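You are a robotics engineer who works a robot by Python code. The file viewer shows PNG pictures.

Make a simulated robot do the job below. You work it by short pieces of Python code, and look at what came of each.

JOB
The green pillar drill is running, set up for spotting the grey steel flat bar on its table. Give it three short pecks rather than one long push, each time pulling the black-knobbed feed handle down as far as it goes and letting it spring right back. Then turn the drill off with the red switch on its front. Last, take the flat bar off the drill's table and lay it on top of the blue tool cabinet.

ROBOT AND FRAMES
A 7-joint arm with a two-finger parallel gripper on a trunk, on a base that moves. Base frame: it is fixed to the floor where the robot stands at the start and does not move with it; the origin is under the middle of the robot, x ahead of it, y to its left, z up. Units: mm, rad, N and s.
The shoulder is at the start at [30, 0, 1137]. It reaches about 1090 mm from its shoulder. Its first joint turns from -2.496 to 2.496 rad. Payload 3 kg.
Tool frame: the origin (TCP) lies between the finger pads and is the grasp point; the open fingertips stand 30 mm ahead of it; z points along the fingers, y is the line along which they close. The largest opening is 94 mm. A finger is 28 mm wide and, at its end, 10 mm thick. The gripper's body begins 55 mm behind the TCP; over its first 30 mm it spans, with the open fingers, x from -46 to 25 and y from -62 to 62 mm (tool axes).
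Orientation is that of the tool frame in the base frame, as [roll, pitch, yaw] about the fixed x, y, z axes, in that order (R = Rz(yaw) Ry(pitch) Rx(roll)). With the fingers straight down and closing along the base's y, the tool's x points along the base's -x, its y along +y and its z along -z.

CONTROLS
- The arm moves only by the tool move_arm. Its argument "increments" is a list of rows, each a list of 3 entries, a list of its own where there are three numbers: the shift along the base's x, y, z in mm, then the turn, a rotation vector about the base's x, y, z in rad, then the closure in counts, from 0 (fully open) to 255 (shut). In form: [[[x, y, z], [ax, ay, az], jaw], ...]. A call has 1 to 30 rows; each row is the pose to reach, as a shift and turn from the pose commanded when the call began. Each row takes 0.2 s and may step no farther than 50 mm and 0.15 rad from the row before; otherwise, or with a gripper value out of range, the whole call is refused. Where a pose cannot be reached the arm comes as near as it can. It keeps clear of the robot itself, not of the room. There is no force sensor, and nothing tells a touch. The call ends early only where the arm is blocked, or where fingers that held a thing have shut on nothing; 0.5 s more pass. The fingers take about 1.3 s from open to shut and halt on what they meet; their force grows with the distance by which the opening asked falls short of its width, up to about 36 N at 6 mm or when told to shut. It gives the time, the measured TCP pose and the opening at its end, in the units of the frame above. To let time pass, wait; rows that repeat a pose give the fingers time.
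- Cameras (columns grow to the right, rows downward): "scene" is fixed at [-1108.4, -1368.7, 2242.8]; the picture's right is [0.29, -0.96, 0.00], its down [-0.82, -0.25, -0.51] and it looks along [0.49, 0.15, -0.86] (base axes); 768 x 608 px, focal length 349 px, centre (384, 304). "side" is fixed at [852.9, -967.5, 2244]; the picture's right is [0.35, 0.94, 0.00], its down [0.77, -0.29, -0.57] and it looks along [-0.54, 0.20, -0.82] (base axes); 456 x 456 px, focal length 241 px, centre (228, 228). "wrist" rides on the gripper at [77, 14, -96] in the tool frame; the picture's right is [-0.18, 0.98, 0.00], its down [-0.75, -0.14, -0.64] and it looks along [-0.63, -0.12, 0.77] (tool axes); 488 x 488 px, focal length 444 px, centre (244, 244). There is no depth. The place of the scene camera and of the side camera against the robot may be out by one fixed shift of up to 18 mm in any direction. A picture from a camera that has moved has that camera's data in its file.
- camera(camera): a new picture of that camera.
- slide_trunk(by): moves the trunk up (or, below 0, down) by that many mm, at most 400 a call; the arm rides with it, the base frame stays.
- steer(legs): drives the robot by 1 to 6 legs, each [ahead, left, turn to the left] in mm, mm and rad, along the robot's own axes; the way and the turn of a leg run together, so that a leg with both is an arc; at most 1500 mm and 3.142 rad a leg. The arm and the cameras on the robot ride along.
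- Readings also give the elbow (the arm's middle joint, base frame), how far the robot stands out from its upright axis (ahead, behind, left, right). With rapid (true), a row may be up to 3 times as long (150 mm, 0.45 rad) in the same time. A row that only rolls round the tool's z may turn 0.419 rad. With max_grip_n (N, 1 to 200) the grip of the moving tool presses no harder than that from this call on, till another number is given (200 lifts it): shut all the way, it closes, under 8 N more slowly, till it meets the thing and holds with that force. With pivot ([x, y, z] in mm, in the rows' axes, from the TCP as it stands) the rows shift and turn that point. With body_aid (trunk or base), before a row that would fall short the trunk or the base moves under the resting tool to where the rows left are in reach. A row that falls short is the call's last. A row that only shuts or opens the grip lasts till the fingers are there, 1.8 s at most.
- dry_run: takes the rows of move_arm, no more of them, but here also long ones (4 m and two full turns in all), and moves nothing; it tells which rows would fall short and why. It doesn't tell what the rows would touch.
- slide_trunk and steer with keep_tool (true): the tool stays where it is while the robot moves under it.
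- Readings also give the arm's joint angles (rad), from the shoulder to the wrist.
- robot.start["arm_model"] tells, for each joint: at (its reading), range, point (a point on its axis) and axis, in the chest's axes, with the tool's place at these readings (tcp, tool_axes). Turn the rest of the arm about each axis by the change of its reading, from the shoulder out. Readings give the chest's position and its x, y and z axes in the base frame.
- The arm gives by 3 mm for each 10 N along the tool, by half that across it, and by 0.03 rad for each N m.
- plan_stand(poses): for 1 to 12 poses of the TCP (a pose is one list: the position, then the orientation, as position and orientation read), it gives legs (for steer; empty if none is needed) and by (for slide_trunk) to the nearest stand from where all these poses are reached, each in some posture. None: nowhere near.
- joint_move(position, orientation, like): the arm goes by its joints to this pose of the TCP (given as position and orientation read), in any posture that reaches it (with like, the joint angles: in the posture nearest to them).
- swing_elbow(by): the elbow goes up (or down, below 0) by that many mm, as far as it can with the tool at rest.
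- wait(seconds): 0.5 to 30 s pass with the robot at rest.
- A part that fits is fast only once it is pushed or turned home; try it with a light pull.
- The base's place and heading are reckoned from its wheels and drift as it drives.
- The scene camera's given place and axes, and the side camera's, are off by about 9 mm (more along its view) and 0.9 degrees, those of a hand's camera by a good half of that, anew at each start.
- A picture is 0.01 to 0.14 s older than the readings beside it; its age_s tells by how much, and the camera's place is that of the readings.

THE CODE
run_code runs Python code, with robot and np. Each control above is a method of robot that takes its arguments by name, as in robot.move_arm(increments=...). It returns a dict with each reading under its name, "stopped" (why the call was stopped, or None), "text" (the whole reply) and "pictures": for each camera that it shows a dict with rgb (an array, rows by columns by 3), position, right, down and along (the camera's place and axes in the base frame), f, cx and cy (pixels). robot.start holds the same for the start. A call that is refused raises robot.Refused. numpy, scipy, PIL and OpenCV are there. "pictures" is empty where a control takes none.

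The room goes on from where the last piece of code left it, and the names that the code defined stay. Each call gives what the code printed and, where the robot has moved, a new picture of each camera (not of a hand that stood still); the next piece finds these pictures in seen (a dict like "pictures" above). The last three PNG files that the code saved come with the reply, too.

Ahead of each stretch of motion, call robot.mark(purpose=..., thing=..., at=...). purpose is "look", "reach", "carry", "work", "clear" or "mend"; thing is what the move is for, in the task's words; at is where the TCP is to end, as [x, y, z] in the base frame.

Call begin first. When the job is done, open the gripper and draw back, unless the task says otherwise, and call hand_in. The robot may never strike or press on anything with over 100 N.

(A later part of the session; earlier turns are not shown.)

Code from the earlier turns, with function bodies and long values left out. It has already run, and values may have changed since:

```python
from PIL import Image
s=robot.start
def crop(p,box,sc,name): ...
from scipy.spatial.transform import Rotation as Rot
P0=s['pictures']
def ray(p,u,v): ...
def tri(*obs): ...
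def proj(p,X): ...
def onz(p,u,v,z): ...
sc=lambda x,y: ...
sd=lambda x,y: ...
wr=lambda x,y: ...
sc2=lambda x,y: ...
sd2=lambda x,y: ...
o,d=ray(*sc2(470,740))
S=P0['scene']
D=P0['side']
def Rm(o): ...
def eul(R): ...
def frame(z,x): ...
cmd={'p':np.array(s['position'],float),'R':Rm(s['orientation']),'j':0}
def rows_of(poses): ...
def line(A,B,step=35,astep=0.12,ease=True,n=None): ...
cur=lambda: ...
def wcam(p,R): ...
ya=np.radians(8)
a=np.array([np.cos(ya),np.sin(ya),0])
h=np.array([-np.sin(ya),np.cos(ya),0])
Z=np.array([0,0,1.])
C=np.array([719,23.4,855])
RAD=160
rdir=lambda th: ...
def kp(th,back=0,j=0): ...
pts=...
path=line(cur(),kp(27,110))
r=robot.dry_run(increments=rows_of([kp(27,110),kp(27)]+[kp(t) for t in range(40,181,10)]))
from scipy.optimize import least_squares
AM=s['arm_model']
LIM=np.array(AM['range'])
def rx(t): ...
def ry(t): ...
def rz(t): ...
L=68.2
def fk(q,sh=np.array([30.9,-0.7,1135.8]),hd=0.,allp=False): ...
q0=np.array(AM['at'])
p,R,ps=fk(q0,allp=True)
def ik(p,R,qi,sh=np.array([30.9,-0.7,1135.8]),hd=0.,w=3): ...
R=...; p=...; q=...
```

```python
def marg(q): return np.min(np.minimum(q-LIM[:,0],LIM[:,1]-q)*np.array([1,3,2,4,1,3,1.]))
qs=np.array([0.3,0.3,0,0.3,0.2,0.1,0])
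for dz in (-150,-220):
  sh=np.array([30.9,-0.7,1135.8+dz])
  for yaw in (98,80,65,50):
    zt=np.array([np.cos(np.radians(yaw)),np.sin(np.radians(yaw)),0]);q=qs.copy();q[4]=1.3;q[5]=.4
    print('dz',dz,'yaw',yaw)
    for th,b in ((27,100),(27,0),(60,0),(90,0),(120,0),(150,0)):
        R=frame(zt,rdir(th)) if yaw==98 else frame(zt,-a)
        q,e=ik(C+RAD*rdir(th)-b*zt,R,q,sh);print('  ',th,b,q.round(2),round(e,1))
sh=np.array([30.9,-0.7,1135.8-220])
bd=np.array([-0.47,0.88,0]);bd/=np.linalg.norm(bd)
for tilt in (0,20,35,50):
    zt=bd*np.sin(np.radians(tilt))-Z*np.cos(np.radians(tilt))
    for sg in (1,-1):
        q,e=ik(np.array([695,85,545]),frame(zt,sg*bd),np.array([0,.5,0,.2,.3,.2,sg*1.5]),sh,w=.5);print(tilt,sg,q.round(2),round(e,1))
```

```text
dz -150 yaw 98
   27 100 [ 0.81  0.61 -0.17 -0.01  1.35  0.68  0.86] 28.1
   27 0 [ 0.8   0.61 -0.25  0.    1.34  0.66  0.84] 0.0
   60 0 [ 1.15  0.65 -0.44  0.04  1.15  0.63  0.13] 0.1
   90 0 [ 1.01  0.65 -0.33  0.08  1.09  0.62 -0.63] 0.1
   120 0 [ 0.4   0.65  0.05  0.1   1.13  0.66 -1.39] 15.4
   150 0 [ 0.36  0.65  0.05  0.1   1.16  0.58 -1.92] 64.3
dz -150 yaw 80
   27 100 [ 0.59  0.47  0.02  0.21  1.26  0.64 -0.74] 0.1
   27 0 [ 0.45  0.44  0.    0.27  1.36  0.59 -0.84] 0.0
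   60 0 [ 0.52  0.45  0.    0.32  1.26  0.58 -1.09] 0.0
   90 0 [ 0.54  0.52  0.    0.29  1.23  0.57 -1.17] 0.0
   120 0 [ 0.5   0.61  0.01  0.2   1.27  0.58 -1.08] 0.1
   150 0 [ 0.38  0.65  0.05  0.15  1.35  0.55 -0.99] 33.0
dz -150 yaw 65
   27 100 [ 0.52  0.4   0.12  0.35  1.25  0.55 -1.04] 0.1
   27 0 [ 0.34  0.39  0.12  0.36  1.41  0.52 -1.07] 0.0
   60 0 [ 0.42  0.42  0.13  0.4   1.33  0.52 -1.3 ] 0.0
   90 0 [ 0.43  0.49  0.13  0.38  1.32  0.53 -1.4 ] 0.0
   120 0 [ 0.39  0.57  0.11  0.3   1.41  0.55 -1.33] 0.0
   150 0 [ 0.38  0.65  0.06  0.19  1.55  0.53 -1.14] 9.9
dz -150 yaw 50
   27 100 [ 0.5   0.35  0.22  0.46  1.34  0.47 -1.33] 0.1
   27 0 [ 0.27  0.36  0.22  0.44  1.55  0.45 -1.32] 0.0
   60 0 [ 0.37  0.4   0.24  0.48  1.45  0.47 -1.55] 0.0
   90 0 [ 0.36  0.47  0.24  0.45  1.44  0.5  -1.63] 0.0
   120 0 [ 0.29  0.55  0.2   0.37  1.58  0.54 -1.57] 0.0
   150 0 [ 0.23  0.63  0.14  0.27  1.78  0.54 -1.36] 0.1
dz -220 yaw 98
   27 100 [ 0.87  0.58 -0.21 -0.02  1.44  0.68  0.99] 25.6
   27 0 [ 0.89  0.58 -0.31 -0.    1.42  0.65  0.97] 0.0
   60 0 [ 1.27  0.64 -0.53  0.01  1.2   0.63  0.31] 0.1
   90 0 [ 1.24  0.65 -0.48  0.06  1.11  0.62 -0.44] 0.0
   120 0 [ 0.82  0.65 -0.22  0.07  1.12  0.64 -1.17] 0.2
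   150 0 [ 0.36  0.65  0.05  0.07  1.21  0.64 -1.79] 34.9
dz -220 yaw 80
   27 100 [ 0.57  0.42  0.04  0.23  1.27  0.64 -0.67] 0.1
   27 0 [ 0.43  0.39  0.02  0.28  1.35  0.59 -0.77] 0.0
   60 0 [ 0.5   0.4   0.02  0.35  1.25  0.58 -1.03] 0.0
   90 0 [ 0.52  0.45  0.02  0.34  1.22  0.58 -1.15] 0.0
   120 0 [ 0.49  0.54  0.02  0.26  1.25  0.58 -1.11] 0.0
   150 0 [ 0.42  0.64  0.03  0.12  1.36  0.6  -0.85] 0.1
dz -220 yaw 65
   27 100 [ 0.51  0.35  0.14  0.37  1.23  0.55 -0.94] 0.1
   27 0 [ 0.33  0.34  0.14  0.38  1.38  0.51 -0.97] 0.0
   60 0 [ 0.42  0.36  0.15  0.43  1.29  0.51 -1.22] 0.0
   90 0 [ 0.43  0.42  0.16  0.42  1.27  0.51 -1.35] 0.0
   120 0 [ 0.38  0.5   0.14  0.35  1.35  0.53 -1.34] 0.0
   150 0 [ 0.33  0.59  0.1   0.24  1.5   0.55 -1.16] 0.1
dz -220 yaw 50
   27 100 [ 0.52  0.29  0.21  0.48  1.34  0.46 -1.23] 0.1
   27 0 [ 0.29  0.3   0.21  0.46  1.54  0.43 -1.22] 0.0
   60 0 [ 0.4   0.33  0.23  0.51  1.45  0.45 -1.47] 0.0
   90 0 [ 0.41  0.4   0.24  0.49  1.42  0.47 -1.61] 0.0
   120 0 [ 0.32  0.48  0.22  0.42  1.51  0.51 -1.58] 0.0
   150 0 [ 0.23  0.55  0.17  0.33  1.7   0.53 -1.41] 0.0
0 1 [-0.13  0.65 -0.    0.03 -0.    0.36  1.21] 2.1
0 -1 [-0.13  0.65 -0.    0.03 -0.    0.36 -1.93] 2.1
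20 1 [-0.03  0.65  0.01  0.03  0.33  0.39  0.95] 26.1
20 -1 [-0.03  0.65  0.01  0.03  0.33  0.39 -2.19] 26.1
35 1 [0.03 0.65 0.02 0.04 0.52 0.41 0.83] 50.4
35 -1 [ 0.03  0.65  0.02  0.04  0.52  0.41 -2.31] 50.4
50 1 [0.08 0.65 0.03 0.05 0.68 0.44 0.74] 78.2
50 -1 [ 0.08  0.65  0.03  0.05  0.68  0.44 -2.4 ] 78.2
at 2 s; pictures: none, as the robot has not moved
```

```python
tdir=lambda th:rdir(th+90)
def gR(th,lam,phi):
    z=-np.cos(np.radians(phi))*rdir(th-lam)+np.sin(np.radians(phi))*h
    return frame(z,tdir(th-lam))
for dz in (-120,-220):
  sh=np.array([30.9,-0.7,1135.8+dz])
  for lam,phi in ((10,20),(27,20)):
    print(dz,lam,phi);q=q0.copy()
    for th in (27,45,60,75,90,105,120,135,150):
        q,e=ik(C+RAD*rdir(th),gR(th,lam,phi),q,sh);print('  ',th,q.round(2),round(e,1))
for lam in (10,27):
  R=gR(27,lam,20);p=C+RAD*rdir(27)-R[:,2]*90
  for p,R,j in line(cur(),(p,R,0)):
    w=wcam(p,R);print(p.round(),{k:tuple(proj(w,v).round().astype(int).tolist()) for k,v in pts.items()})
```

```text
-120 10 20
   27 [ 0.16  0.28 -0.    0.35  0.6   0.27 -0.75] 0.1
   45 [-0.03  0.23  0.4   0.47  0.45  0.07 -1.3 ] 0.2
   60 [ 0.07  0.26  0.63  0.54 -0.97 -0.07 -0.49] 1.0
   75 [ 0.18  0.35  0.63  0.56 -1.4  -0.21 -0.42] 0.1
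   90 [ 0.08  0.45  0.61  0.51 -1.63 -0.38 -0.34] 0.1
   105 [-0.08  0.56  0.5   0.44 -1.45 -0.6  -0.26] 0.1
   120 [ 0.37  0.65  0.05  0.37 -1.07 -0.68 -0.35] 6.3
   135 [ 0.29  0.65  0.08  0.35 -1.02 -0.68 -0.36] 65.2
   150 [ 0.25  0.65  0.08  0.33 -0.96 -0.68 -0.39] 120.7
-120 27 20
   27 [ 0.23  0.34 -0.08  0.24  0.44  0.43 -0.39] 0.1
   45 [ 0.12  0.27  0.07  0.41  0.6   0.21 -0.9 ] 0.2
   60 [-0.    0.25  0.44  0.49  0.4   0.04 -1.34] 0.2
   75 [ 0.08  0.29  0.63  0.54 -1.02 -0.08 -0.49] 0.8
   90 [ 0.12  0.38  0.63  0.54 -1.44 -0.23 -0.35] 0.1
   105 [-0.02  0.49  0.59  0.48 -1.55 -0.42 -0.24] 0.1
   120 [-0.14  0.6   0.44  0.41 -1.26 -0.61 -0.15] 0.1
   135 [ 0.28  0.65  0.08  0.36 -0.97 -0.65 -0.26] 22.1
   150 [ 0.24  0.65  0.07  0.34 -0.89 -0.65 -0.28] 77.7
-220 10 20
   27 [ 0.19  0.24 -0.03  0.32  0.54  0.35 -0.6 ] 0.0
   45 [ 0.07  0.18  0.23  0.47  0.56  0.13 -1.12] 0.2
   60 [ 0.1   0.17  0.58  0.55  0.17 -0.01 -1.45] 0.1
   75 [ 0.29  0.26  0.63  0.61 -1.1  -0.14 -0.65] 0.4
   90 [ 0.3   0.36  0.62  0.59 -1.58 -0.27 -0.51] 0.1
   105 [ 0.11  0.46  0.59  0.51 -1.72 -0.46 -0.4 ] 0.1
   120 [-0.08  0.56  0.47  0.42 -1.45 -0.67 -0.32] 0.1
   135 [ 0.69  0.65 -0.17  0.33 -1.   -0.68 -0.41] 11.2
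   150 [ 0.51  0.65 -0.08  0.3  -1.01 -0.68 -0.39] 63.6
-220 27 20
   27 [ 0.23  0.31 -0.07  0.2   0.42  0.51 -0.3 ] 0.1
   45 [ 0.17  0.21  0.01  0.39  0.55  0.28 -0.73] 0.1
   60 [ 0.09  0.18  0.26  0.49  0.52  0.11 -1.16] 0.1
   75 [ 0.14  0.2   0.61  0.56  0.09 -0.03 -1.46] 0.1
   90 [ 0.27  0.29  0.63  0.6  -1.16 -0.15 -0.62] 0.4
   105 [ 0.21  0.39  0.61  0.56 -1.58 -0.3  -0.43] 0.1
   120 [ 0.    0.48  0.56  0.48 -1.59 -0.5  -0.31] 0.1
   135 [-0.09  0.59  0.39  0.4  -1.24 -0.68 -0.21] 0.2
   150 [ 0.43  0.65 -0.05  0.32 -0.93 -0.68 -0.29] 17.6
[ 547. -167. 1177.] {'up': (513, 142), 'back': (439, 234), 'down': (393, 21), 'hub': (477, 124), 'bit': (465, -31), 'bar': (407, 11), 'sw': (645, -66)}
[ 557. -148. 1164.] {'up': (475, 135), 'back': (406, 226), 'down': (358, 8), 'hub': (443, 115), 'bit': (431, -45), 'bar': (374, -2), 'sw': (606, -80)}
[ 570. -125. 1149.] {'up': (434, 128), 'back': (370, 218), 'down': (318, -8), 'hub': (404, 105), 'bit': (393, -62), 'bar': (337, -18), 'sw': (566, -97)}
[ 583. -101. 1133.] {'up': (392, 121), 'back': (332, 210), 'down': (275, -27), 'hub': (364, 94), 'bit': (353, -82), 'bar': (296, -36), 'sw': (526, -119)}
[ 596.  -77. 1117.] {'up': (350, 115), 'back': (295, 204), 'down': (229, -49), 'hub': (324, 84), 'bit': (313, -105), 'bar': (255, -57), 'sw': (489, -144)}
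[ 608.  -55. 1101.] {'up': (310, 110), 'back': (260, 199), 'down': (184, -72), 'hub': (287, 74), 'bit': (274, -130), 'bar': (215, -79), 'sw': (457, -172)}
[ 619.  -36. 1088.] {'up': (274, 108), 'back': (229, 197), 'down': (141, -95), 'hub': (253, 65), 'bit': (239, -155), 'bar': (178, -100), 'sw': (430, -202)}
[ 627.  -21. 1078.] {'up': (245, 108), 'back': (205, 195), 'down': (104, -115), 'hub': (227, 58), 'bit': (211, -176), 'bar': (148, -119), 'sw': (410, -228)}
[ 549. -167. 1177.] {'up': (515, 146), 'back': (442, 241), 'down': (394, 30), 'hub': (479, 131), 'bit': (465, -21), 'bar': (408, 21), 'sw': (643, -60)}
[ 562. -147. 1165.] {'up': (480, 144), 'back': (413, 243), 'down': (361, 29), 'hub': (447, 130), 'bit': (432, -20), 'bar': (377, 22), 'sw': (603, -64)}
[ 578. -124. 1150.] {'up': (440, 140), 'back': (381, 245), 'down': (323, 27), 'hub': (411, 129), 'bit': (395, -21), 'bar': (342, 23), 'sw': (559, -71)}
[ 595. -100. 1134.] {'up': (398, 136), 'back': (347, 249), 'down': (283, 24), 'hub': (373, 128), 'bit': (357, -22), 'bar': (306, 22), 'sw': (515, -81)}
[ 612.  -75. 1119.] {'up': (356, 131), 'back': (314, 253), 'down': (242, 19), 'hub': (335, 126), 'bit': (319, -25), 'bar': (269, 21), 'sw': (474, -94)}
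[ 627.  -52. 1104.] {'up': (315, 124), 'back': (282, 257), 'down': (203, 13), 'hub': (300, 124), 'bit': (284, -29), 'bar': (235, 19), 'sw': (437, -111)}
[ 641.  -32. 1092.] {'up': (277, 116), 'back': (255, 262), 'down': (166, 6), 'hub': (269, 122), 'bit': (254, -34), 'bar': (205, 17), 'sw': (405, -129)}
[ 651.  -17. 1082.] {'up': (246, 108), 'back': (233, 266), 'down': (137, 0), 'hub': (244, 119), 'bit': (230, -38), 'bar': (181, 14), 'sw': (380, -146)}
at 2 s; pictures: none, as the robot has not moved
```

```python
def gR(th,lam,phi):
    z=-np.cos(np.radians(phi))*rdir(th-lam)+np.sin(np.radians(phi))*h
    return frame(z,-tdir(th-lam))
sh=np.array([30.9,-0.7,1135.8-220])
for lam,phi in ((0,35),(15,35)):
    print(lam,phi)
    q,e=ik(cmd['p'],cmd['R'],q0,sh);print(q.round(2),e)
    R=gR(27,lam,phi);p=C+RAD*rdir(27)-R[:,2]*110
    print('rot',Rot.from_matrix(R@cmd['R'].T).as_rotvec())
    for i,(p,R,j) in enumerate(line(cur(),(p,R,0))):
        w=wcam(p,R);q,e=ik(p,R,q,sh)
        if i%2==0:print(p.round(),q.round(2),round(e),{k:tuple(proj(w,v).round().astype(int).tolist()) for k,v in pts.items()})
    for th in range(27,151,12):
        R=gR(th,lam,phi);p=C+RAD*rdir(th)-15*R[:,2]
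        q,e=ik(p,R,q,sh);w=wcam(p,R);print('  ',th,q.round(2),round(e,1),proj(w,pts['bit']).round(),proj(w,pts['bar']).round())
```

```text
0 35
[ 0.46  0.19 -0.07  0.18  0.12  0.62 -0.35] 0.15838618178022804
rot [ 0.58036954  0.88986666 -2.66583692]
[ 540. -179. 1184.] [ 0.46  0.2  -0.07  0.17  0.12  0.63 -0.29] 0 {'up': (549, 137), 'back': (478, 237), 'down': (418, 28), 'hub': (511, 123), 'bit': (489, -28), 'bar': (431, 18), 'sw': (675, -80)}
[ 544. -173. 1179.] [ 0.45  0.22 -0.06  0.15  0.13  0.66 -0.13] 0 {'up': (561, 109), 'back': (508, 225), 'down': (413, 23), 'hub': (523, 103), 'bit': (480, -43), 'bar': (428, 12), 'sw': (663, -131)}
[ 549. -165. 1172.] [ 0.36  0.23 -0.01  0.13  0.09  0.68  0.05] 2 {'up': (568, 74), 'back': (543, 207), 'down': (405, 20), 'hub': (534, 77), 'bit': (465, -56), 'bar': (423, 7), 'sw': (635, -187)}
[ 554. -156. 1165.] [ 0.36  0.24 -0.    0.13  0.12  0.68  0.24] 9 {'up': (566, 33), 'back': (581, 179), 'down': (395, 18), 'hub': (539, 47), 'bit': (445, -66), 'bar': (415, 4), 'sw': (584, -236)}
[ 560. -147. 1157.] [ 0.38  0.25 -0.01  0.14  0.2   0.68  0.46] 14 {'up': (551, -8), 'back': (620, 140), 'down': (384, 21), 'hub': (537, 15), 'bit': (420, -70), 'bar': (406, 4), 'sw': (513, -267)}
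[ 566. -137. 1148.] [ 0.4   0.25 -0.01  0.14  0.28  0.68  0.69] 16 {'up': (522, -44), 'back': (656, 89), 'down': (373, 28), 'hub': (525, -17), 'bit': (393, -66), 'bar': (397, 7), 'sw': (429, -271)}
[ 572. -126. 1139.] [ 0.43  0.26 -0.02  0.14  0.38  0.68  0.92] 14 {'up': (479, -69), 'back': (683, 27), 'down': (364, 38), 'hub': (505, -43), 'bit': (367, -53), 'bar': (388, 13), 'sw': (344, -245)}
[ 578. -116. 1130.] [ 0.47  0.28 -0.03  0.13  0.48  0.68  1.16] 9 {'up': (429, -79), 'back': (696, -43), 'down': (358, 52), 'hub': (477, -61), 'bit': (345, -34), 'bar': (382, 22), 'sw': (270, -197)}
[ 585. -105. 1121.] [ 0.48  0.29 -0.02  0.13  0.55  0.68  1.39] 0 {'up': (379, -73), 'back': (692, -115), 'down': (356, 67), 'hub': (445, -69), 'bit': (329, -10), 'bar': (378, 32), 'sw': (215, -134)}
[ 591.  -95. 1112.] [ 0.47  0.28 -0.01  0.17  0.59  0.64  1.57] 0 {'up': (333, -54), 'back': (668, -181), 'down': (358, 82), 'hub': (414, -68), 'bit': (319, 15), 'bar': (378, 42), 'sw': (179, -68)}
[ 597.  -85. 1104.] [ 0.46  0.26 -0.    0.21  0.63  0.59  1.72] 0 {'up': (297, -27), 'back': (627, -235), 'down': (365, 94), 'hub': (385, -60), 'bit': (315, 39), 'bar': (381, 52), 'sw': (160, -4)}
[ 602.  -76. 1096.] [0.45 0.25 0.   0.24 0.67 0.55 1.86] 0 {'up': (270, 4), 'back': (576, -272), 'down': (376, 104), 'hub': (362, -47), 'bit': (318, 61), 'bar': (387, 60), 'sw': (155, 53)}
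[ 607.  -68. 1089.] [0.44 0.23 0.   0.27 0.71 0.51 1.99] 0 {'up': (253, 33), 'back': (522, -293), 'down': (388, 111), 'hub': (344, -33), 'bit': (324, 79), 'bar': (394, 65), 'sw': (159, 100)}
[ 612.  -61. 1083.] [ 0.44  0.22 -0.    0.3   0.75  0.47  2.1 ] 0 {'up': (244, 60), 'back': (471, -300), 'down': (400, 114), 'hub': (332, -19), 'bit': (332, 93), 'bar': (401, 68), 'sw': (169, 139)}
[ 615.  -55. 1078.] [ 0.43  0.21 -0.    0.32  0.79  0.44  2.18] 0 {'up': (239, 81), 'back': (429, -298), 'down': (412, 115), 'hub': (323, -8), 'bit': (341, 103), 'bar': (409, 69), 'sw': (181, 168)}
   27 [ 0.32  0.24 -0.01  0.34  0.88  0.37  2.12] 0.0 [355. 136.] [432.  96.]
   39 [0.29 0.21 0.09 0.43 1.03 0.29 1.64] 0.1 [340. 181.] [417. 154.]
   51 [0.29 0.21 0.23 0.5  1.18 0.24 1.09] 0.1 [322. 224.] [400. 208.]
   63 [0.34 0.24 0.36 0.54 1.28 0.23 0.55] 0.1 [301. 263.] [380. 259.]
   75 [0.37 0.3  0.45 0.55 1.27 0.28 0.16] 0.1 [275. 301.] [357. 309.]
   87 [ 0.32  0.37  0.5   0.52  1.19  0.36 -0.06] 0.0 [244. 335.] [330. 357.]
   99 [ 0.2   0.45  0.5   0.46  1.21  0.49 -0.18] 0.1 [206. 366.] [297. 406.]
   111 [ 0.1   0.54  0.43  0.4   1.39  0.63 -0.26] 0.1 [159. 392.] [257. 455.]
   123 [ 0.52  0.61  0.01  0.33  1.75  0.68 -0.37] 0.2 [101. 410.] [204. 505.]
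   135 [ 0.54  0.65 -0.02  0.27  1.81  0.68 -0.39] 26.9 [ 26. 415.] [133. 555.]
   147 [ 0.44  0.65  0.02  0.26  1.83  0.68 -0.45] 69.8 [-69. 398.] [ 32. 604.]
15 35
[ 0.46  0.19 -0.07  0.18  0.12  0.62 -0.35] 0.15838618178022804
rot [ 0.22853289  0.90367362 -2.79329313]
[ 541. -179. 1185.] [ 0.46  0.2  -0.07  0.17  0.12  0.63 -0.28] 0 {'up': (553, 137), 'back': (481, 237), 'down': (421, 27), 'hub': (515, 123), 'bit': (494, -30), 'bar': (435, 16), 'sw': (682, -82)}
[ 545. -173. 1180.] [ 0.45  0.22 -0.07  0.15  0.12  0.66 -0.12] 0 {'up': (574, 107), 'back': (518, 224), 'down': (425, 18), 'hub': (536, 100), 'bit': (495, -49), 'bar': (441, 7), 'sw': (686, -140)}
[ 551. -165. 1174.] [ 0.34  0.23 -0.01  0.13  0.04  0.68  0.06] 2 {'up': (591, 67), 'back': (563, 204), 'down': (426, 9), 'hub': (558, 70), 'bit': (492, -70), 'bar': (446, -3), 'sw': (675, -209)}
[ 558. -157. 1167.] [ 0.31  0.24 -0.    0.13  0.05  0.68  0.26] 10 {'up': (600, 18), 'back': (615, 172), 'down': (425, 0), 'hub': (575, 32), 'bit': (484, -91), 'bar': (449, -15), 'sw': (641, -279)}
[ 565. -147. 1160.] [ 0.32  0.25 -0.    0.13  0.09  0.68  0.47] 17 {'up': (595, -36), 'back': (671, 125), 'down': (421, -8), 'hub': (586, -13), 'bit': (468, -109), 'bar': (450, -27), 'sw': (578, -336)}
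[ 572. -137. 1152.] [ 0.33  0.25 -0.01  0.13  0.16  0.68  0.71] 24 {'up': (569, -87), 'back': (727, 61), 'down': (415, -13), 'hub': (584, -61), 'bit': (447, -120), 'bar': (447, -38), 'sw': (492, -362)}
[ 580. -127. 1144.] [ 0.35  0.26 -0.01  0.13  0.24  0.68  0.95] 27 {'up': (524, -126), 'back': (778, -24), 'down': (407, -13), 'hub': (569, -106), 'bit': (422, -122), 'bar': (442, -46), 'sw': (395, -350)}
[ 588. -117. 1136.] [ 0.38  0.27 -0.02  0.13  0.33  0.68  1.2 ] 28 {'up': (464, -144), 'back': (814, -126), 'down': (400, -10), 'hub': (539, -141), 'bit': (396, -116), 'bar': (436, -51), 'sw': (305, -303)}
[ 596. -107. 1128.] [ 0.41  0.28 -0.03  0.12  0.42  0.68  1.45] 25 {'up': (399, -139), 'back': (825, -239), 'down': (394, -4), 'hub': (499, -162), 'bit': (373, -101), 'bar': (429, -53), 'sw': (235, -233)}
[ 603.  -96. 1120.] [ 0.44  0.3  -0.04  0.11  0.51  0.68  1.7 ] 18 {'up': (341, -114), 'back': (804, -349), 'down': (392, 5), 'hub': (456, -168), 'bit': (356, -81), 'bar': (423, -52), 'sw': (189, -155)}
[ 611.  -86. 1113.] [ 0.47  0.31 -0.05  0.11  0.58  0.68  1.93] 10 {'up': (296, -77), 'back': (751, -439), 'down': (393, 14), 'hub': (414, -161), 'bit': (344, -59), 'bar': (419, -49), 'sw': (164, -80)}
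[ 618.  -77. 1105.] [ 0.46  0.32 -0.05  0.1   0.63  0.68  2.15] 0 {'up': (264, -35), 'back': (674, -498), 'down': (397, 22), 'hub': (379, -144), 'bit': (339, -37), 'bar': (417, -45), 'sw': (157, -14)}
[ 624.  -69. 1099.] [ 0.46  0.31 -0.04  0.13  0.65  0.64  2.3 ] 0 {'up': (247, 5), 'back': (587, -524), 'down': (404, 27), 'hub': (351, -123), 'bit': (338, -17), 'bar': (417, -42), 'sw': (161, 41)}
[ 630.  -61. 1093.] [ 0.45  0.29 -0.04  0.16  0.66  0.6   2.42] 0 {'up': (239, 41), 'back': (505, -524), 'down': (413, 31), 'hub': (332, -101), 'bit': (342, -1), 'bar': (419, -40), 'sw': (172, 86)}
[ 635.  -55. 1088.] [ 0.44  0.28 -0.04  0.19  0.68  0.57  2.54] 0 {'up': (237, 70), 'back': (437, -507), 'down': (422, 31), 'hub': (319, -82), 'bit': (347, 11), 'bar': (421, -39), 'sw': (186, 120)}
   27 [ 0.36  0.28 -0.07  0.25  0.74  0.47  2.5 ] 0.0 [366.  38.] [450. -25.]
   39 [ 0.33  0.23 -0.02  0.37  0.87  0.37  2.09] 0.1 [355.  91.] [437.  46.]
   51 [0.31 0.21 0.08 0.45 1.02 0.29 1.62] 0.1 [340. 140.] [422. 110.]
   63 [0.31 0.22 0.22 0.51 1.18 0.23 1.06] 0.1 [322. 186.] [404. 168.]
   75 [0.35 0.26 0.36 0.54 1.29 0.23 0.52] 0.1 [301. 228.] [384. 222.]
   87 [0.36 0.32 0.45 0.54 1.28 0.28 0.15] 0.0 [274. 266.] [361. 274.]
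   99 [ 0.29  0.4   0.49  0.51  1.23  0.37 -0.04] 0.0 [242. 302.] [333. 324.]
   111 [ 0.16  0.48  0.47  0.44  1.3   0.5  -0.15] 0.1 [201. 334.] [299. 374.]
   123 [ 0.08  0.56  0.39  0.38  1.51  0.63 -0.2 ] 0.1 [151. 361.] [257. 424.]
   135 [ 0.37  0.63  0.1   0.31  1.8   0.68 -0.27] 0.2 [ 86. 379.] [201. 475.]
   147 [ 0.36  0.65  0.07  0.27  1.87  0.68 -0.31] 35.0 [  1. 383.] [123. 528.]
at 2 s; pictures: none, as the robot has not moved
```

```python
def swing(z0,z1):
    ax=np.cross(z0,z1);n=np.linalg.norm(ax)
    return np.zeros(3) if n<1e-9 else ax/n*np.arctan2(n,z0@z1)
def line2(A,B,n,ease=True):
    (p0,R0,j0),(p1,R1,j1)=A,B
    sw=swing(R0[:,2],R1[:,2]);Rs=Rot.from_rotvec(sw).as_matrix()@R0;M=Rs.T@R1;tw=np.arctan2(M[1,0],M[0,0]);out=[]
    for i in range(1,n+1):
        t=i/n
        if ease:t=0.6*t+0.4*(3*t*t-2*t**3)
        out.append((np.array(p0)+(np.array(p1)-p0)*t,Rot.from_rotvec(sw*t).as_matrix()@R0@rz(tw*t),j0+(j1-j0)*t))
    return out
LOG=[]
def go(poses,**kw):
    r=robot.move_arm(increments=rows_of(poses),**kw)
    p,R,j=poses[-1]
    e=np.array(r['position'])-p;er=Rot.from_matrix(Rm(r['orientation'])@R.T).as_rotvec()
    print('t',r['time_s'],'stopped',r['stopped'],'pos',r['position'],'err',e.round(1),er.round(3),'open',r['opening'],'q',r['joint angles'])
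    if r['stopped'] or np.linalg.norm(e)>4: print(r['text'])
    cmd.update(p=np.array(p,float),R=R.copy(),j=j);LOG.append(r);return r
def sync(r): cmd.update(p=np.array(r['position'],float),R=Rm(r['orientation']))
Rg=gR(27,5,35);ppre=C+RAD*rdir(27)-Rg[:,2]*100
zm=np.array([0.1,0.45,-0.88]);zm/=np.linalg.norm(zm)
Rmid=Rot.from_rotvec(swing(cmd['R'][:,2],zm)).as_matrix()@cmd['R']@rz(0.3);pmid=np.array([572,-128,1138.])
w=wcam(pmid,Rmid);print({k:tuple(proj(w,v).round().astype(int).tolist()) for k,v in pts.items()})
robot.mark(purpose='reach',thing='black-knobbed feed handle',at=[645,5,1008])
r=robot.slide_trunk(by=-215,keep_tool=True);print(r['text']);sync(r)
path=line2(cur(),(pmid,Rmid,0),6)
d=robot.dry_run(increments=rows_of(path));print(d['text'])
if 'would fall short' not in d['text']: r=go(path)
```

```text
{'up': (369, 73), 'back': (352, 189), 'down': (200, 22), 'hub': (328, 75), 'bit': (238, -53), 'bar': (209, 9), 'sw': (370, -166)}
time_s: 7.9
position: [539.1, -182.6, 1188.6]
orientation: [3.139, -0.003, 3.141]
opening: 94.0
joint angles: [0.492, 0.182, -0.091, 0.209, 0.157, 0.583, -0.37]
elbow: [321.9, -98.7, 1446.4]
out of reach, approached as far as the arm can: row 1
trunk travel left (down, up): [-37.0, 353.0]
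robot x, y, heading: [0.7, -1.1, 0.003]
stands out: [606.0, 299.0, 250.0, 269.0]
chest position: [2.4, -1.2, 1029.0]
chest axes: [[1.0, 0.0, -0.0022], [0.0, 1.0, 0.0005], [0.0022, -0.0005, 1.0]]
every row is in reach
t 10.7 stopped None pos [571.7, -126.0, 1139.0] err [-0.3  2.   1. ] [-0.001 -0.002 -0.001] open 94.0 q [0.38, 0.211, 0.061, 0.244, 0.372, 0.545, -0.145]
at 11 s; pictures: scene, wrist, side
```

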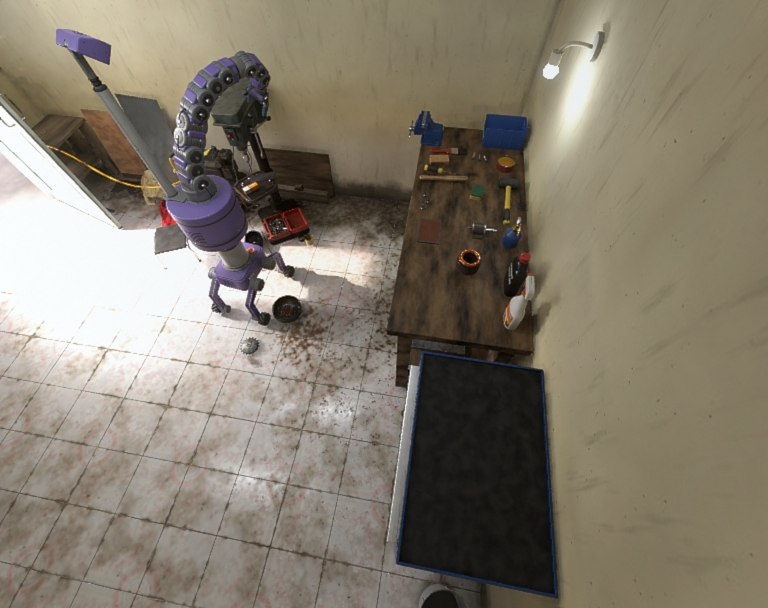

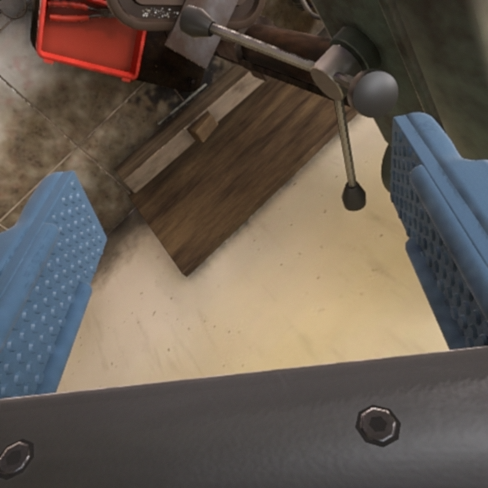

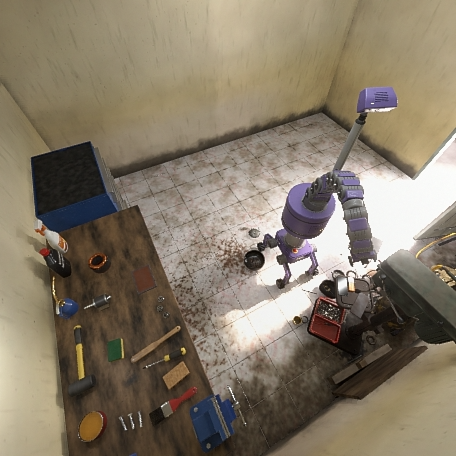

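```python
P1=dict(seen);W1=P1['wrist']
crop(W1,(150,0,450,230),4,'a.png')
print({k:v for k,v in W1.items() if k!='rgb'})
print('up',tri((W1,373.5,93.5),sc(480,392)),tri((W1,373.5,93.5),sd(523,402)))
print('down',tri((W1,195,21),wr(660,150)),tri((W1,195,21),sc(557,635)))
print('back',tri((W1,354,197),sc(592,410)),tri((W1,354,197),sd(627,663)))
print('bar',tri((W1,166,46),wr(450,172)),tri((W1,206,68),wr(555,358)))
```

```text
{'position': array([ 492.1, -137.1, 1232.9]), 'right': array([0.4427, 0.777 , 0.4475]), 'down': array([ 0.6185, -0.626 ,  0.4749]), 'along': array([ 0.6492,  0.0666, -0.7577]), 'f': 443.5, 'cx': 244.0, 'cy': 244.0, 'age_s': 0.034}
up (array([676.3,  28.4, 976.8]), [1.2, 1.2]) (array([ 650. ,    5.5, 1016.6]), [3.2, 3.2])
down (array([593.8, -34.4, 867.2]), [0.8, 0.8]) (array([633.5,   5.3, 724.5]), [1.4, 1.4])
back (array([890.2,  51.8, 830.2]), [2.2, 2.2]) (array([864. ,  39.8, 861.7]), [3.3, 3.3])
bar (array([650.2, -26. , 673.8]), [0.9, 0.9]) (array([689. ,  -6.1, 707.6]), [2.2, 2.2])
at 11 s; pictures: a.png
```

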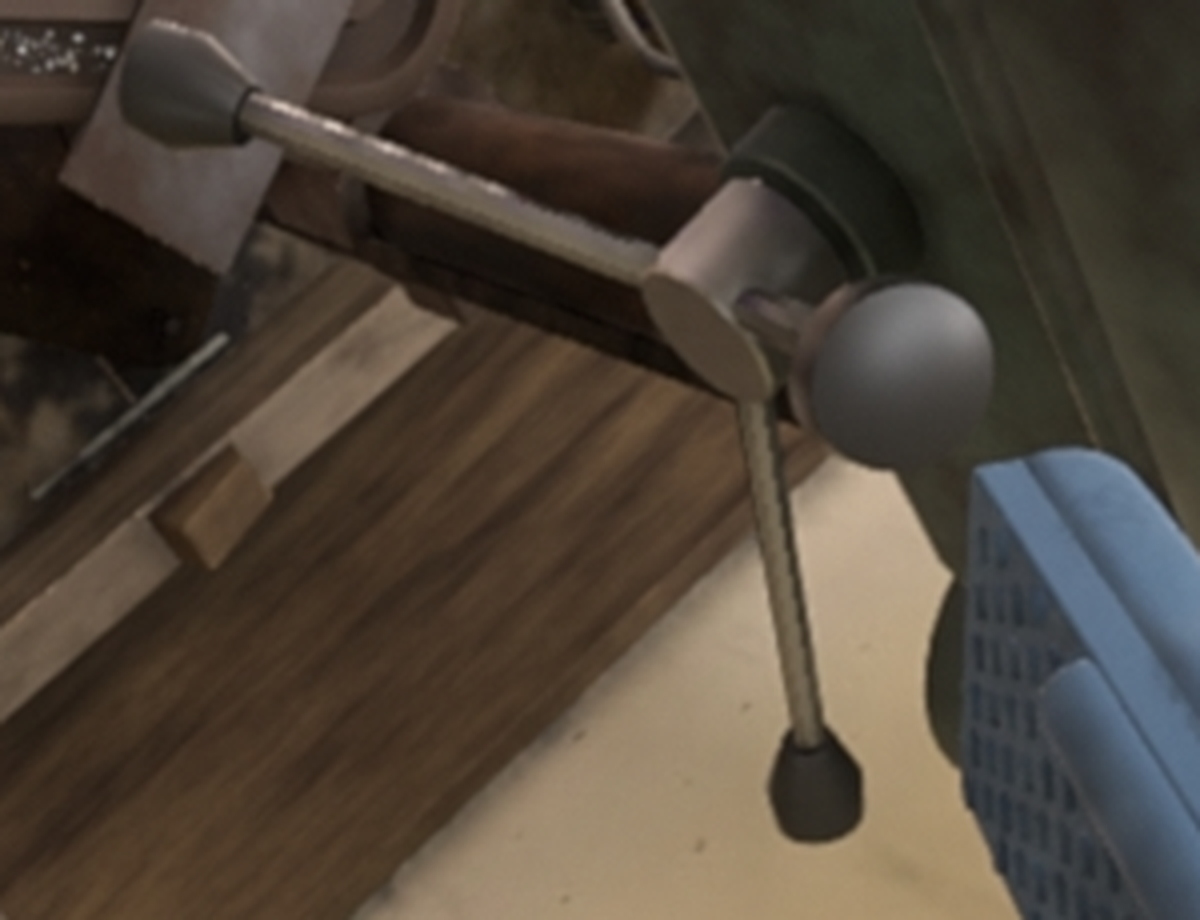

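```python
K=np.array([650,8,1010.]);ppre=K-Rg[:,2]*105
path=line2(cur(),(ppre,Rg,70),21)
d=robot.dry_run(increments=rows_of(path));print(d['text'])
if 'would fall short' not in d['text']: r=go(path)
```

```text
every row is in reach
t 17.8 stopped None pos [624.7, -53.0, 1090.9] err [-1.8  3.1  1.2] [-0.003  0.002  0.003] open 68.1 q [0.405, 0.234, -0.005, 0.29, 0.726, 0.461, 2.299]
at 18 s; pictures: scene, wrist, side
```

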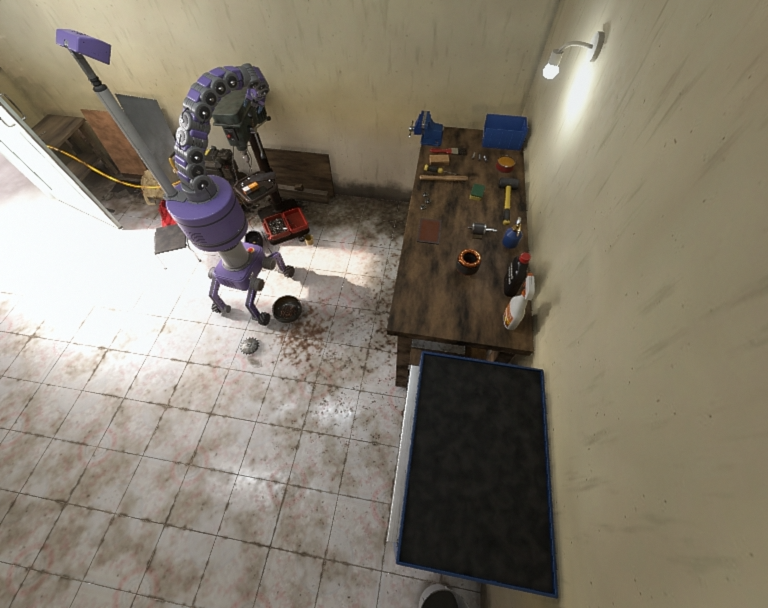

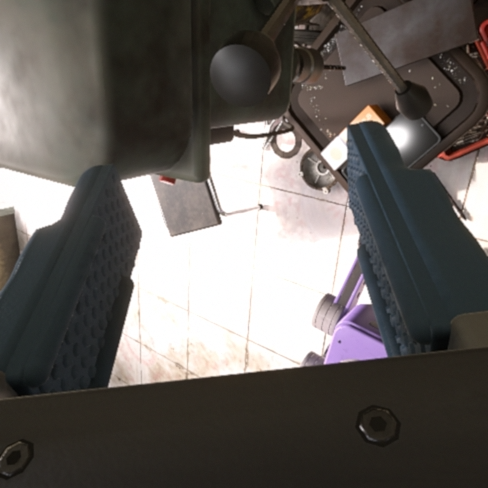

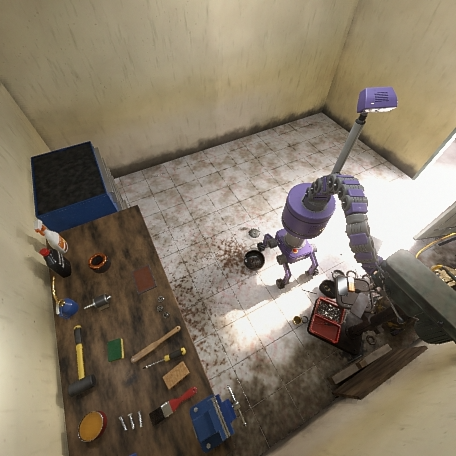

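```python
P2=dict(seen);W2=P2['wrist']
from PIL import ImageDraw
def gcrop(p,box,sc_,name,gam=0.6,grid=20,marks=()):
    a_=(255*(p['rgb']/255.)**gam).astype(np.uint8)
    im=Image.fromarray(a_).crop(box);im=im.resize((im.width*sc_,im.height*sc_),Image.BICUBIC);d=ImageDraw.Draw(im)
    if grid:
        for x in range(-(-box[0]//grid)*grid,box[2],grid): d.line([((x-box[0])*sc_,0),((x-box[0])*sc_,8)],fill=(255,255,0));d.text(((x-box[0])*sc_+2,8),str(x),fill=(255,255,0))
        for y in range(-(-box[1]//grid)*grid,box[3],grid): d.line([(0,(y-box[1])*sc_),(8,(y-box[1])*sc_)],fill=(255,255,0));d.text((10,(y-box[1])*sc_),str(y),fill=(255,255,0))
    for u,v in marks:
        x,y=(u-box[0])*sc_,(v-box[1])*sc_;d.ellipse([x-3,y-3,x+3,y+3],outline=(0,255,0))
    im.save(name)
gcrop(W2,(188,0,488,220),4,'a.png')
gcrop(W1,(0,0,300,290),4,'b.png')
gcrop(P0['wrist'],(188,0,488,260),4,'c.png')
print({k:v for k,v in W2.items() if k!='rgb'})
print('up',tri((W1,373.5,93.5),(W2,243,74)))
print('down',tri((W1,193,21),(W2,414,102),wr(660,150)))
```

```text
{'position': array([ 678.6, -113.1, 1186.7]), 'right': array([ 0.1528, -0.7932, -0.5896]), 'down': array([-0.8795, -0.3811,  0.2848]), 'along': array([-0.4505,  0.475 , -0.7558]), 'f': 443.5, 'cx': 244.0, 'cy': 244.0, 'age_s': 0.048}
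up (array([ 655.2,   10.7, 1009.2]), [3.5, 3.5])
down (array([632.1,   5.8, 736.6]), [5.6, 3.9, 3.3])
at 18 s; pictures: a.png, b.png, c.png
```

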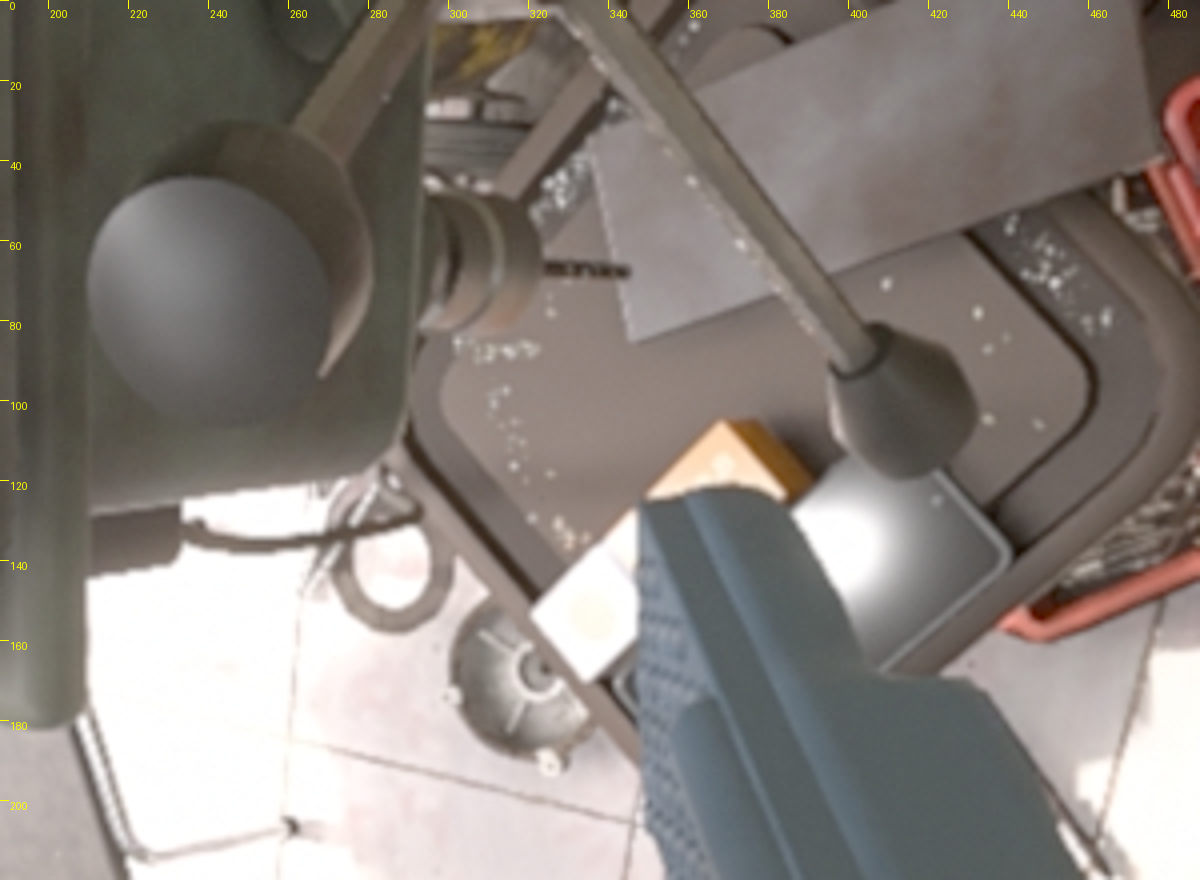

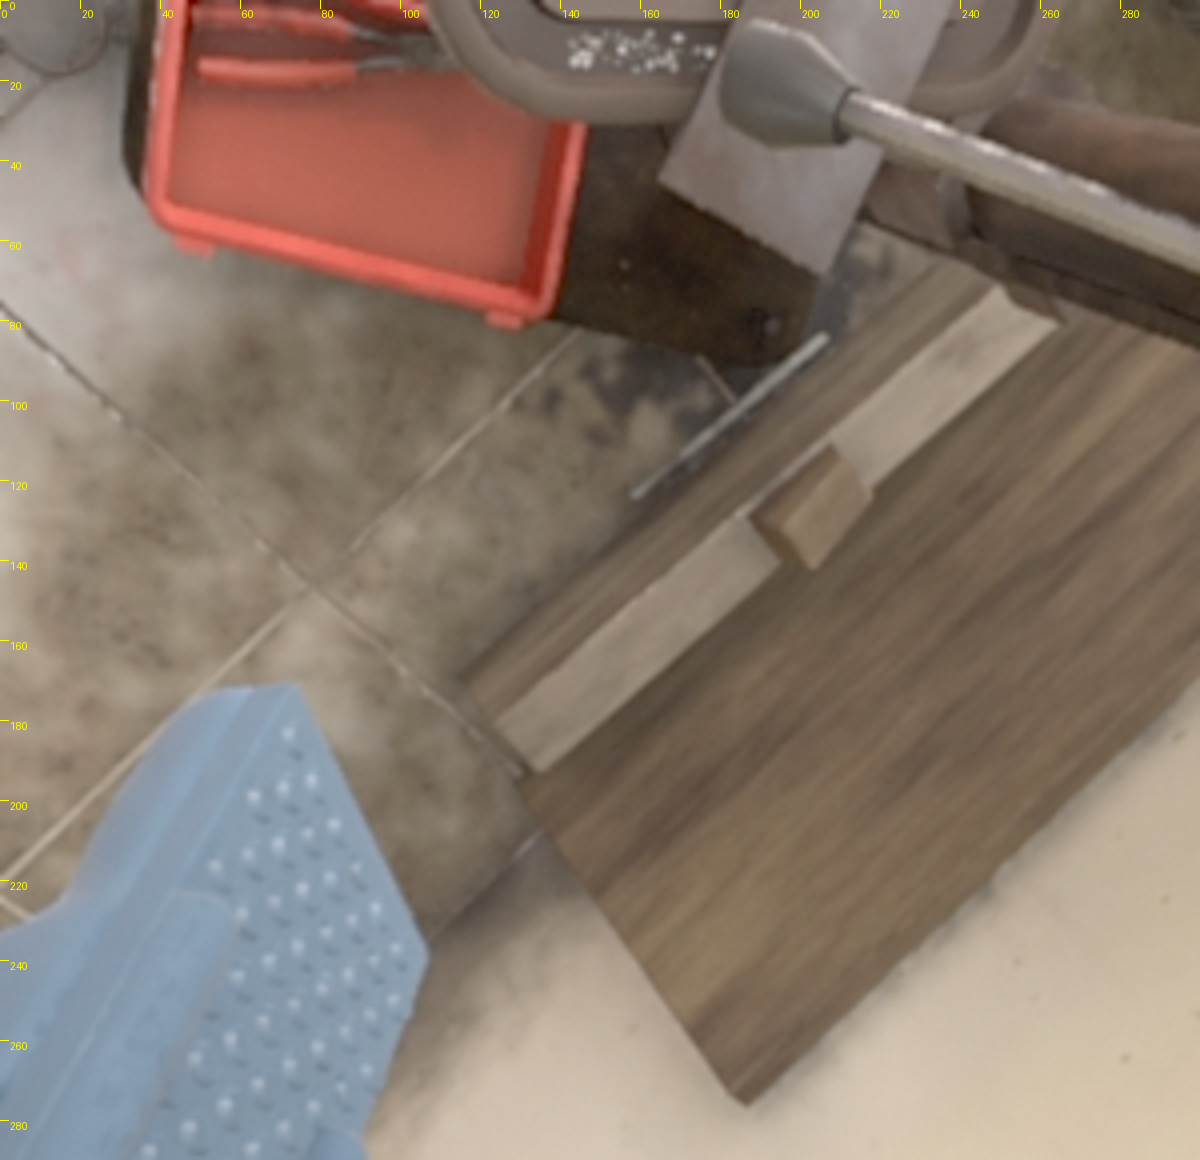

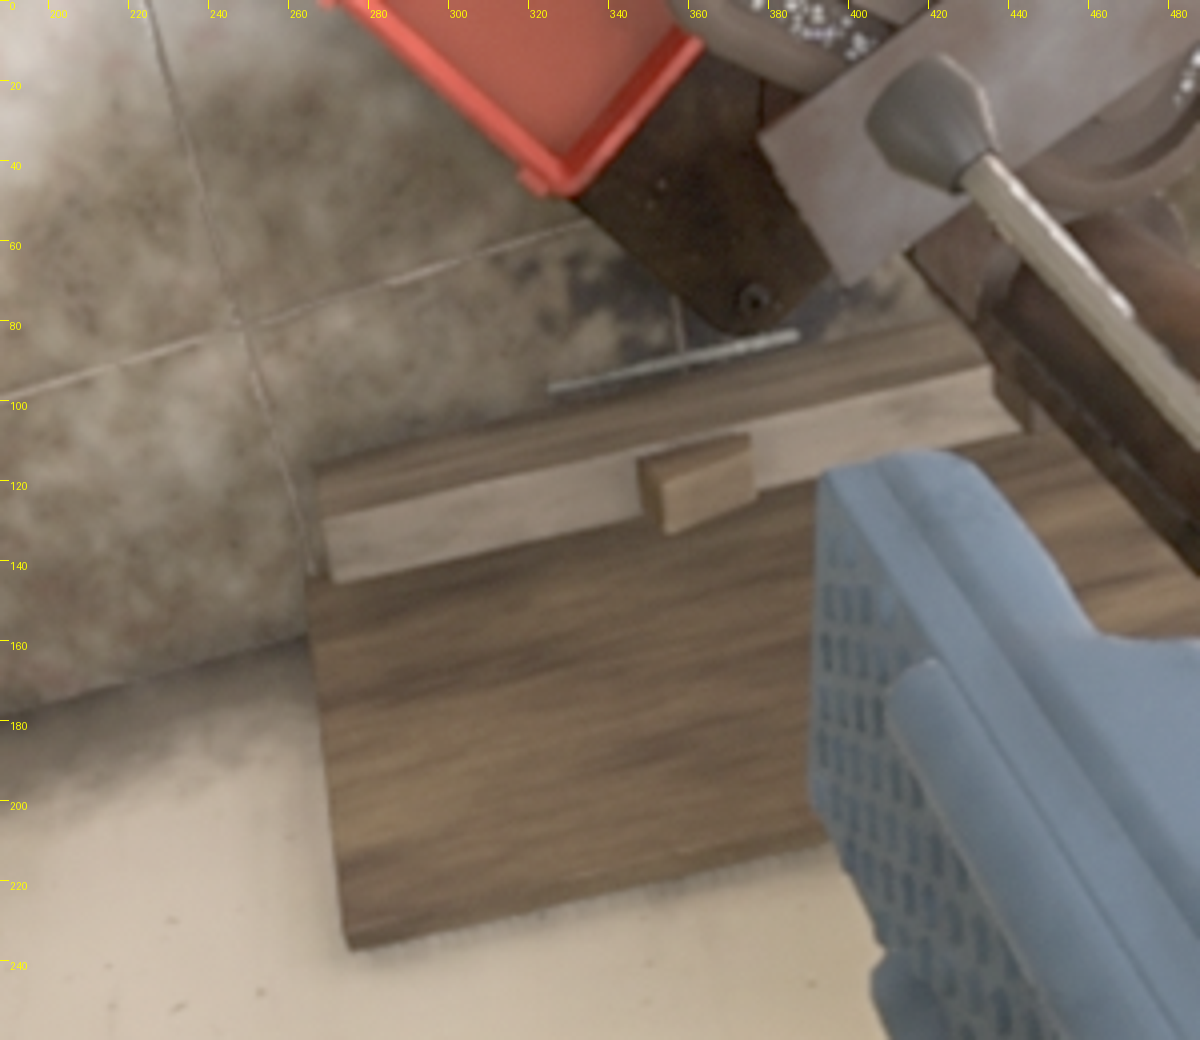

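```python
def avg(n):
    p=dict(P0[n]);p['rgb']=np.median([P[n]['rgb'].astype(float) for P in (P0,P1,P2)],0);return p
SA,DA=avg('scene'),avg('side')
gcrop(SA,(220,130,370,280),7,'a.png',0.7,10)
gcrop(DA,(280,255,440,410),7,'b.png',0.7,10)
```

```text
at 18 s; pictures: a.png, b.png
```

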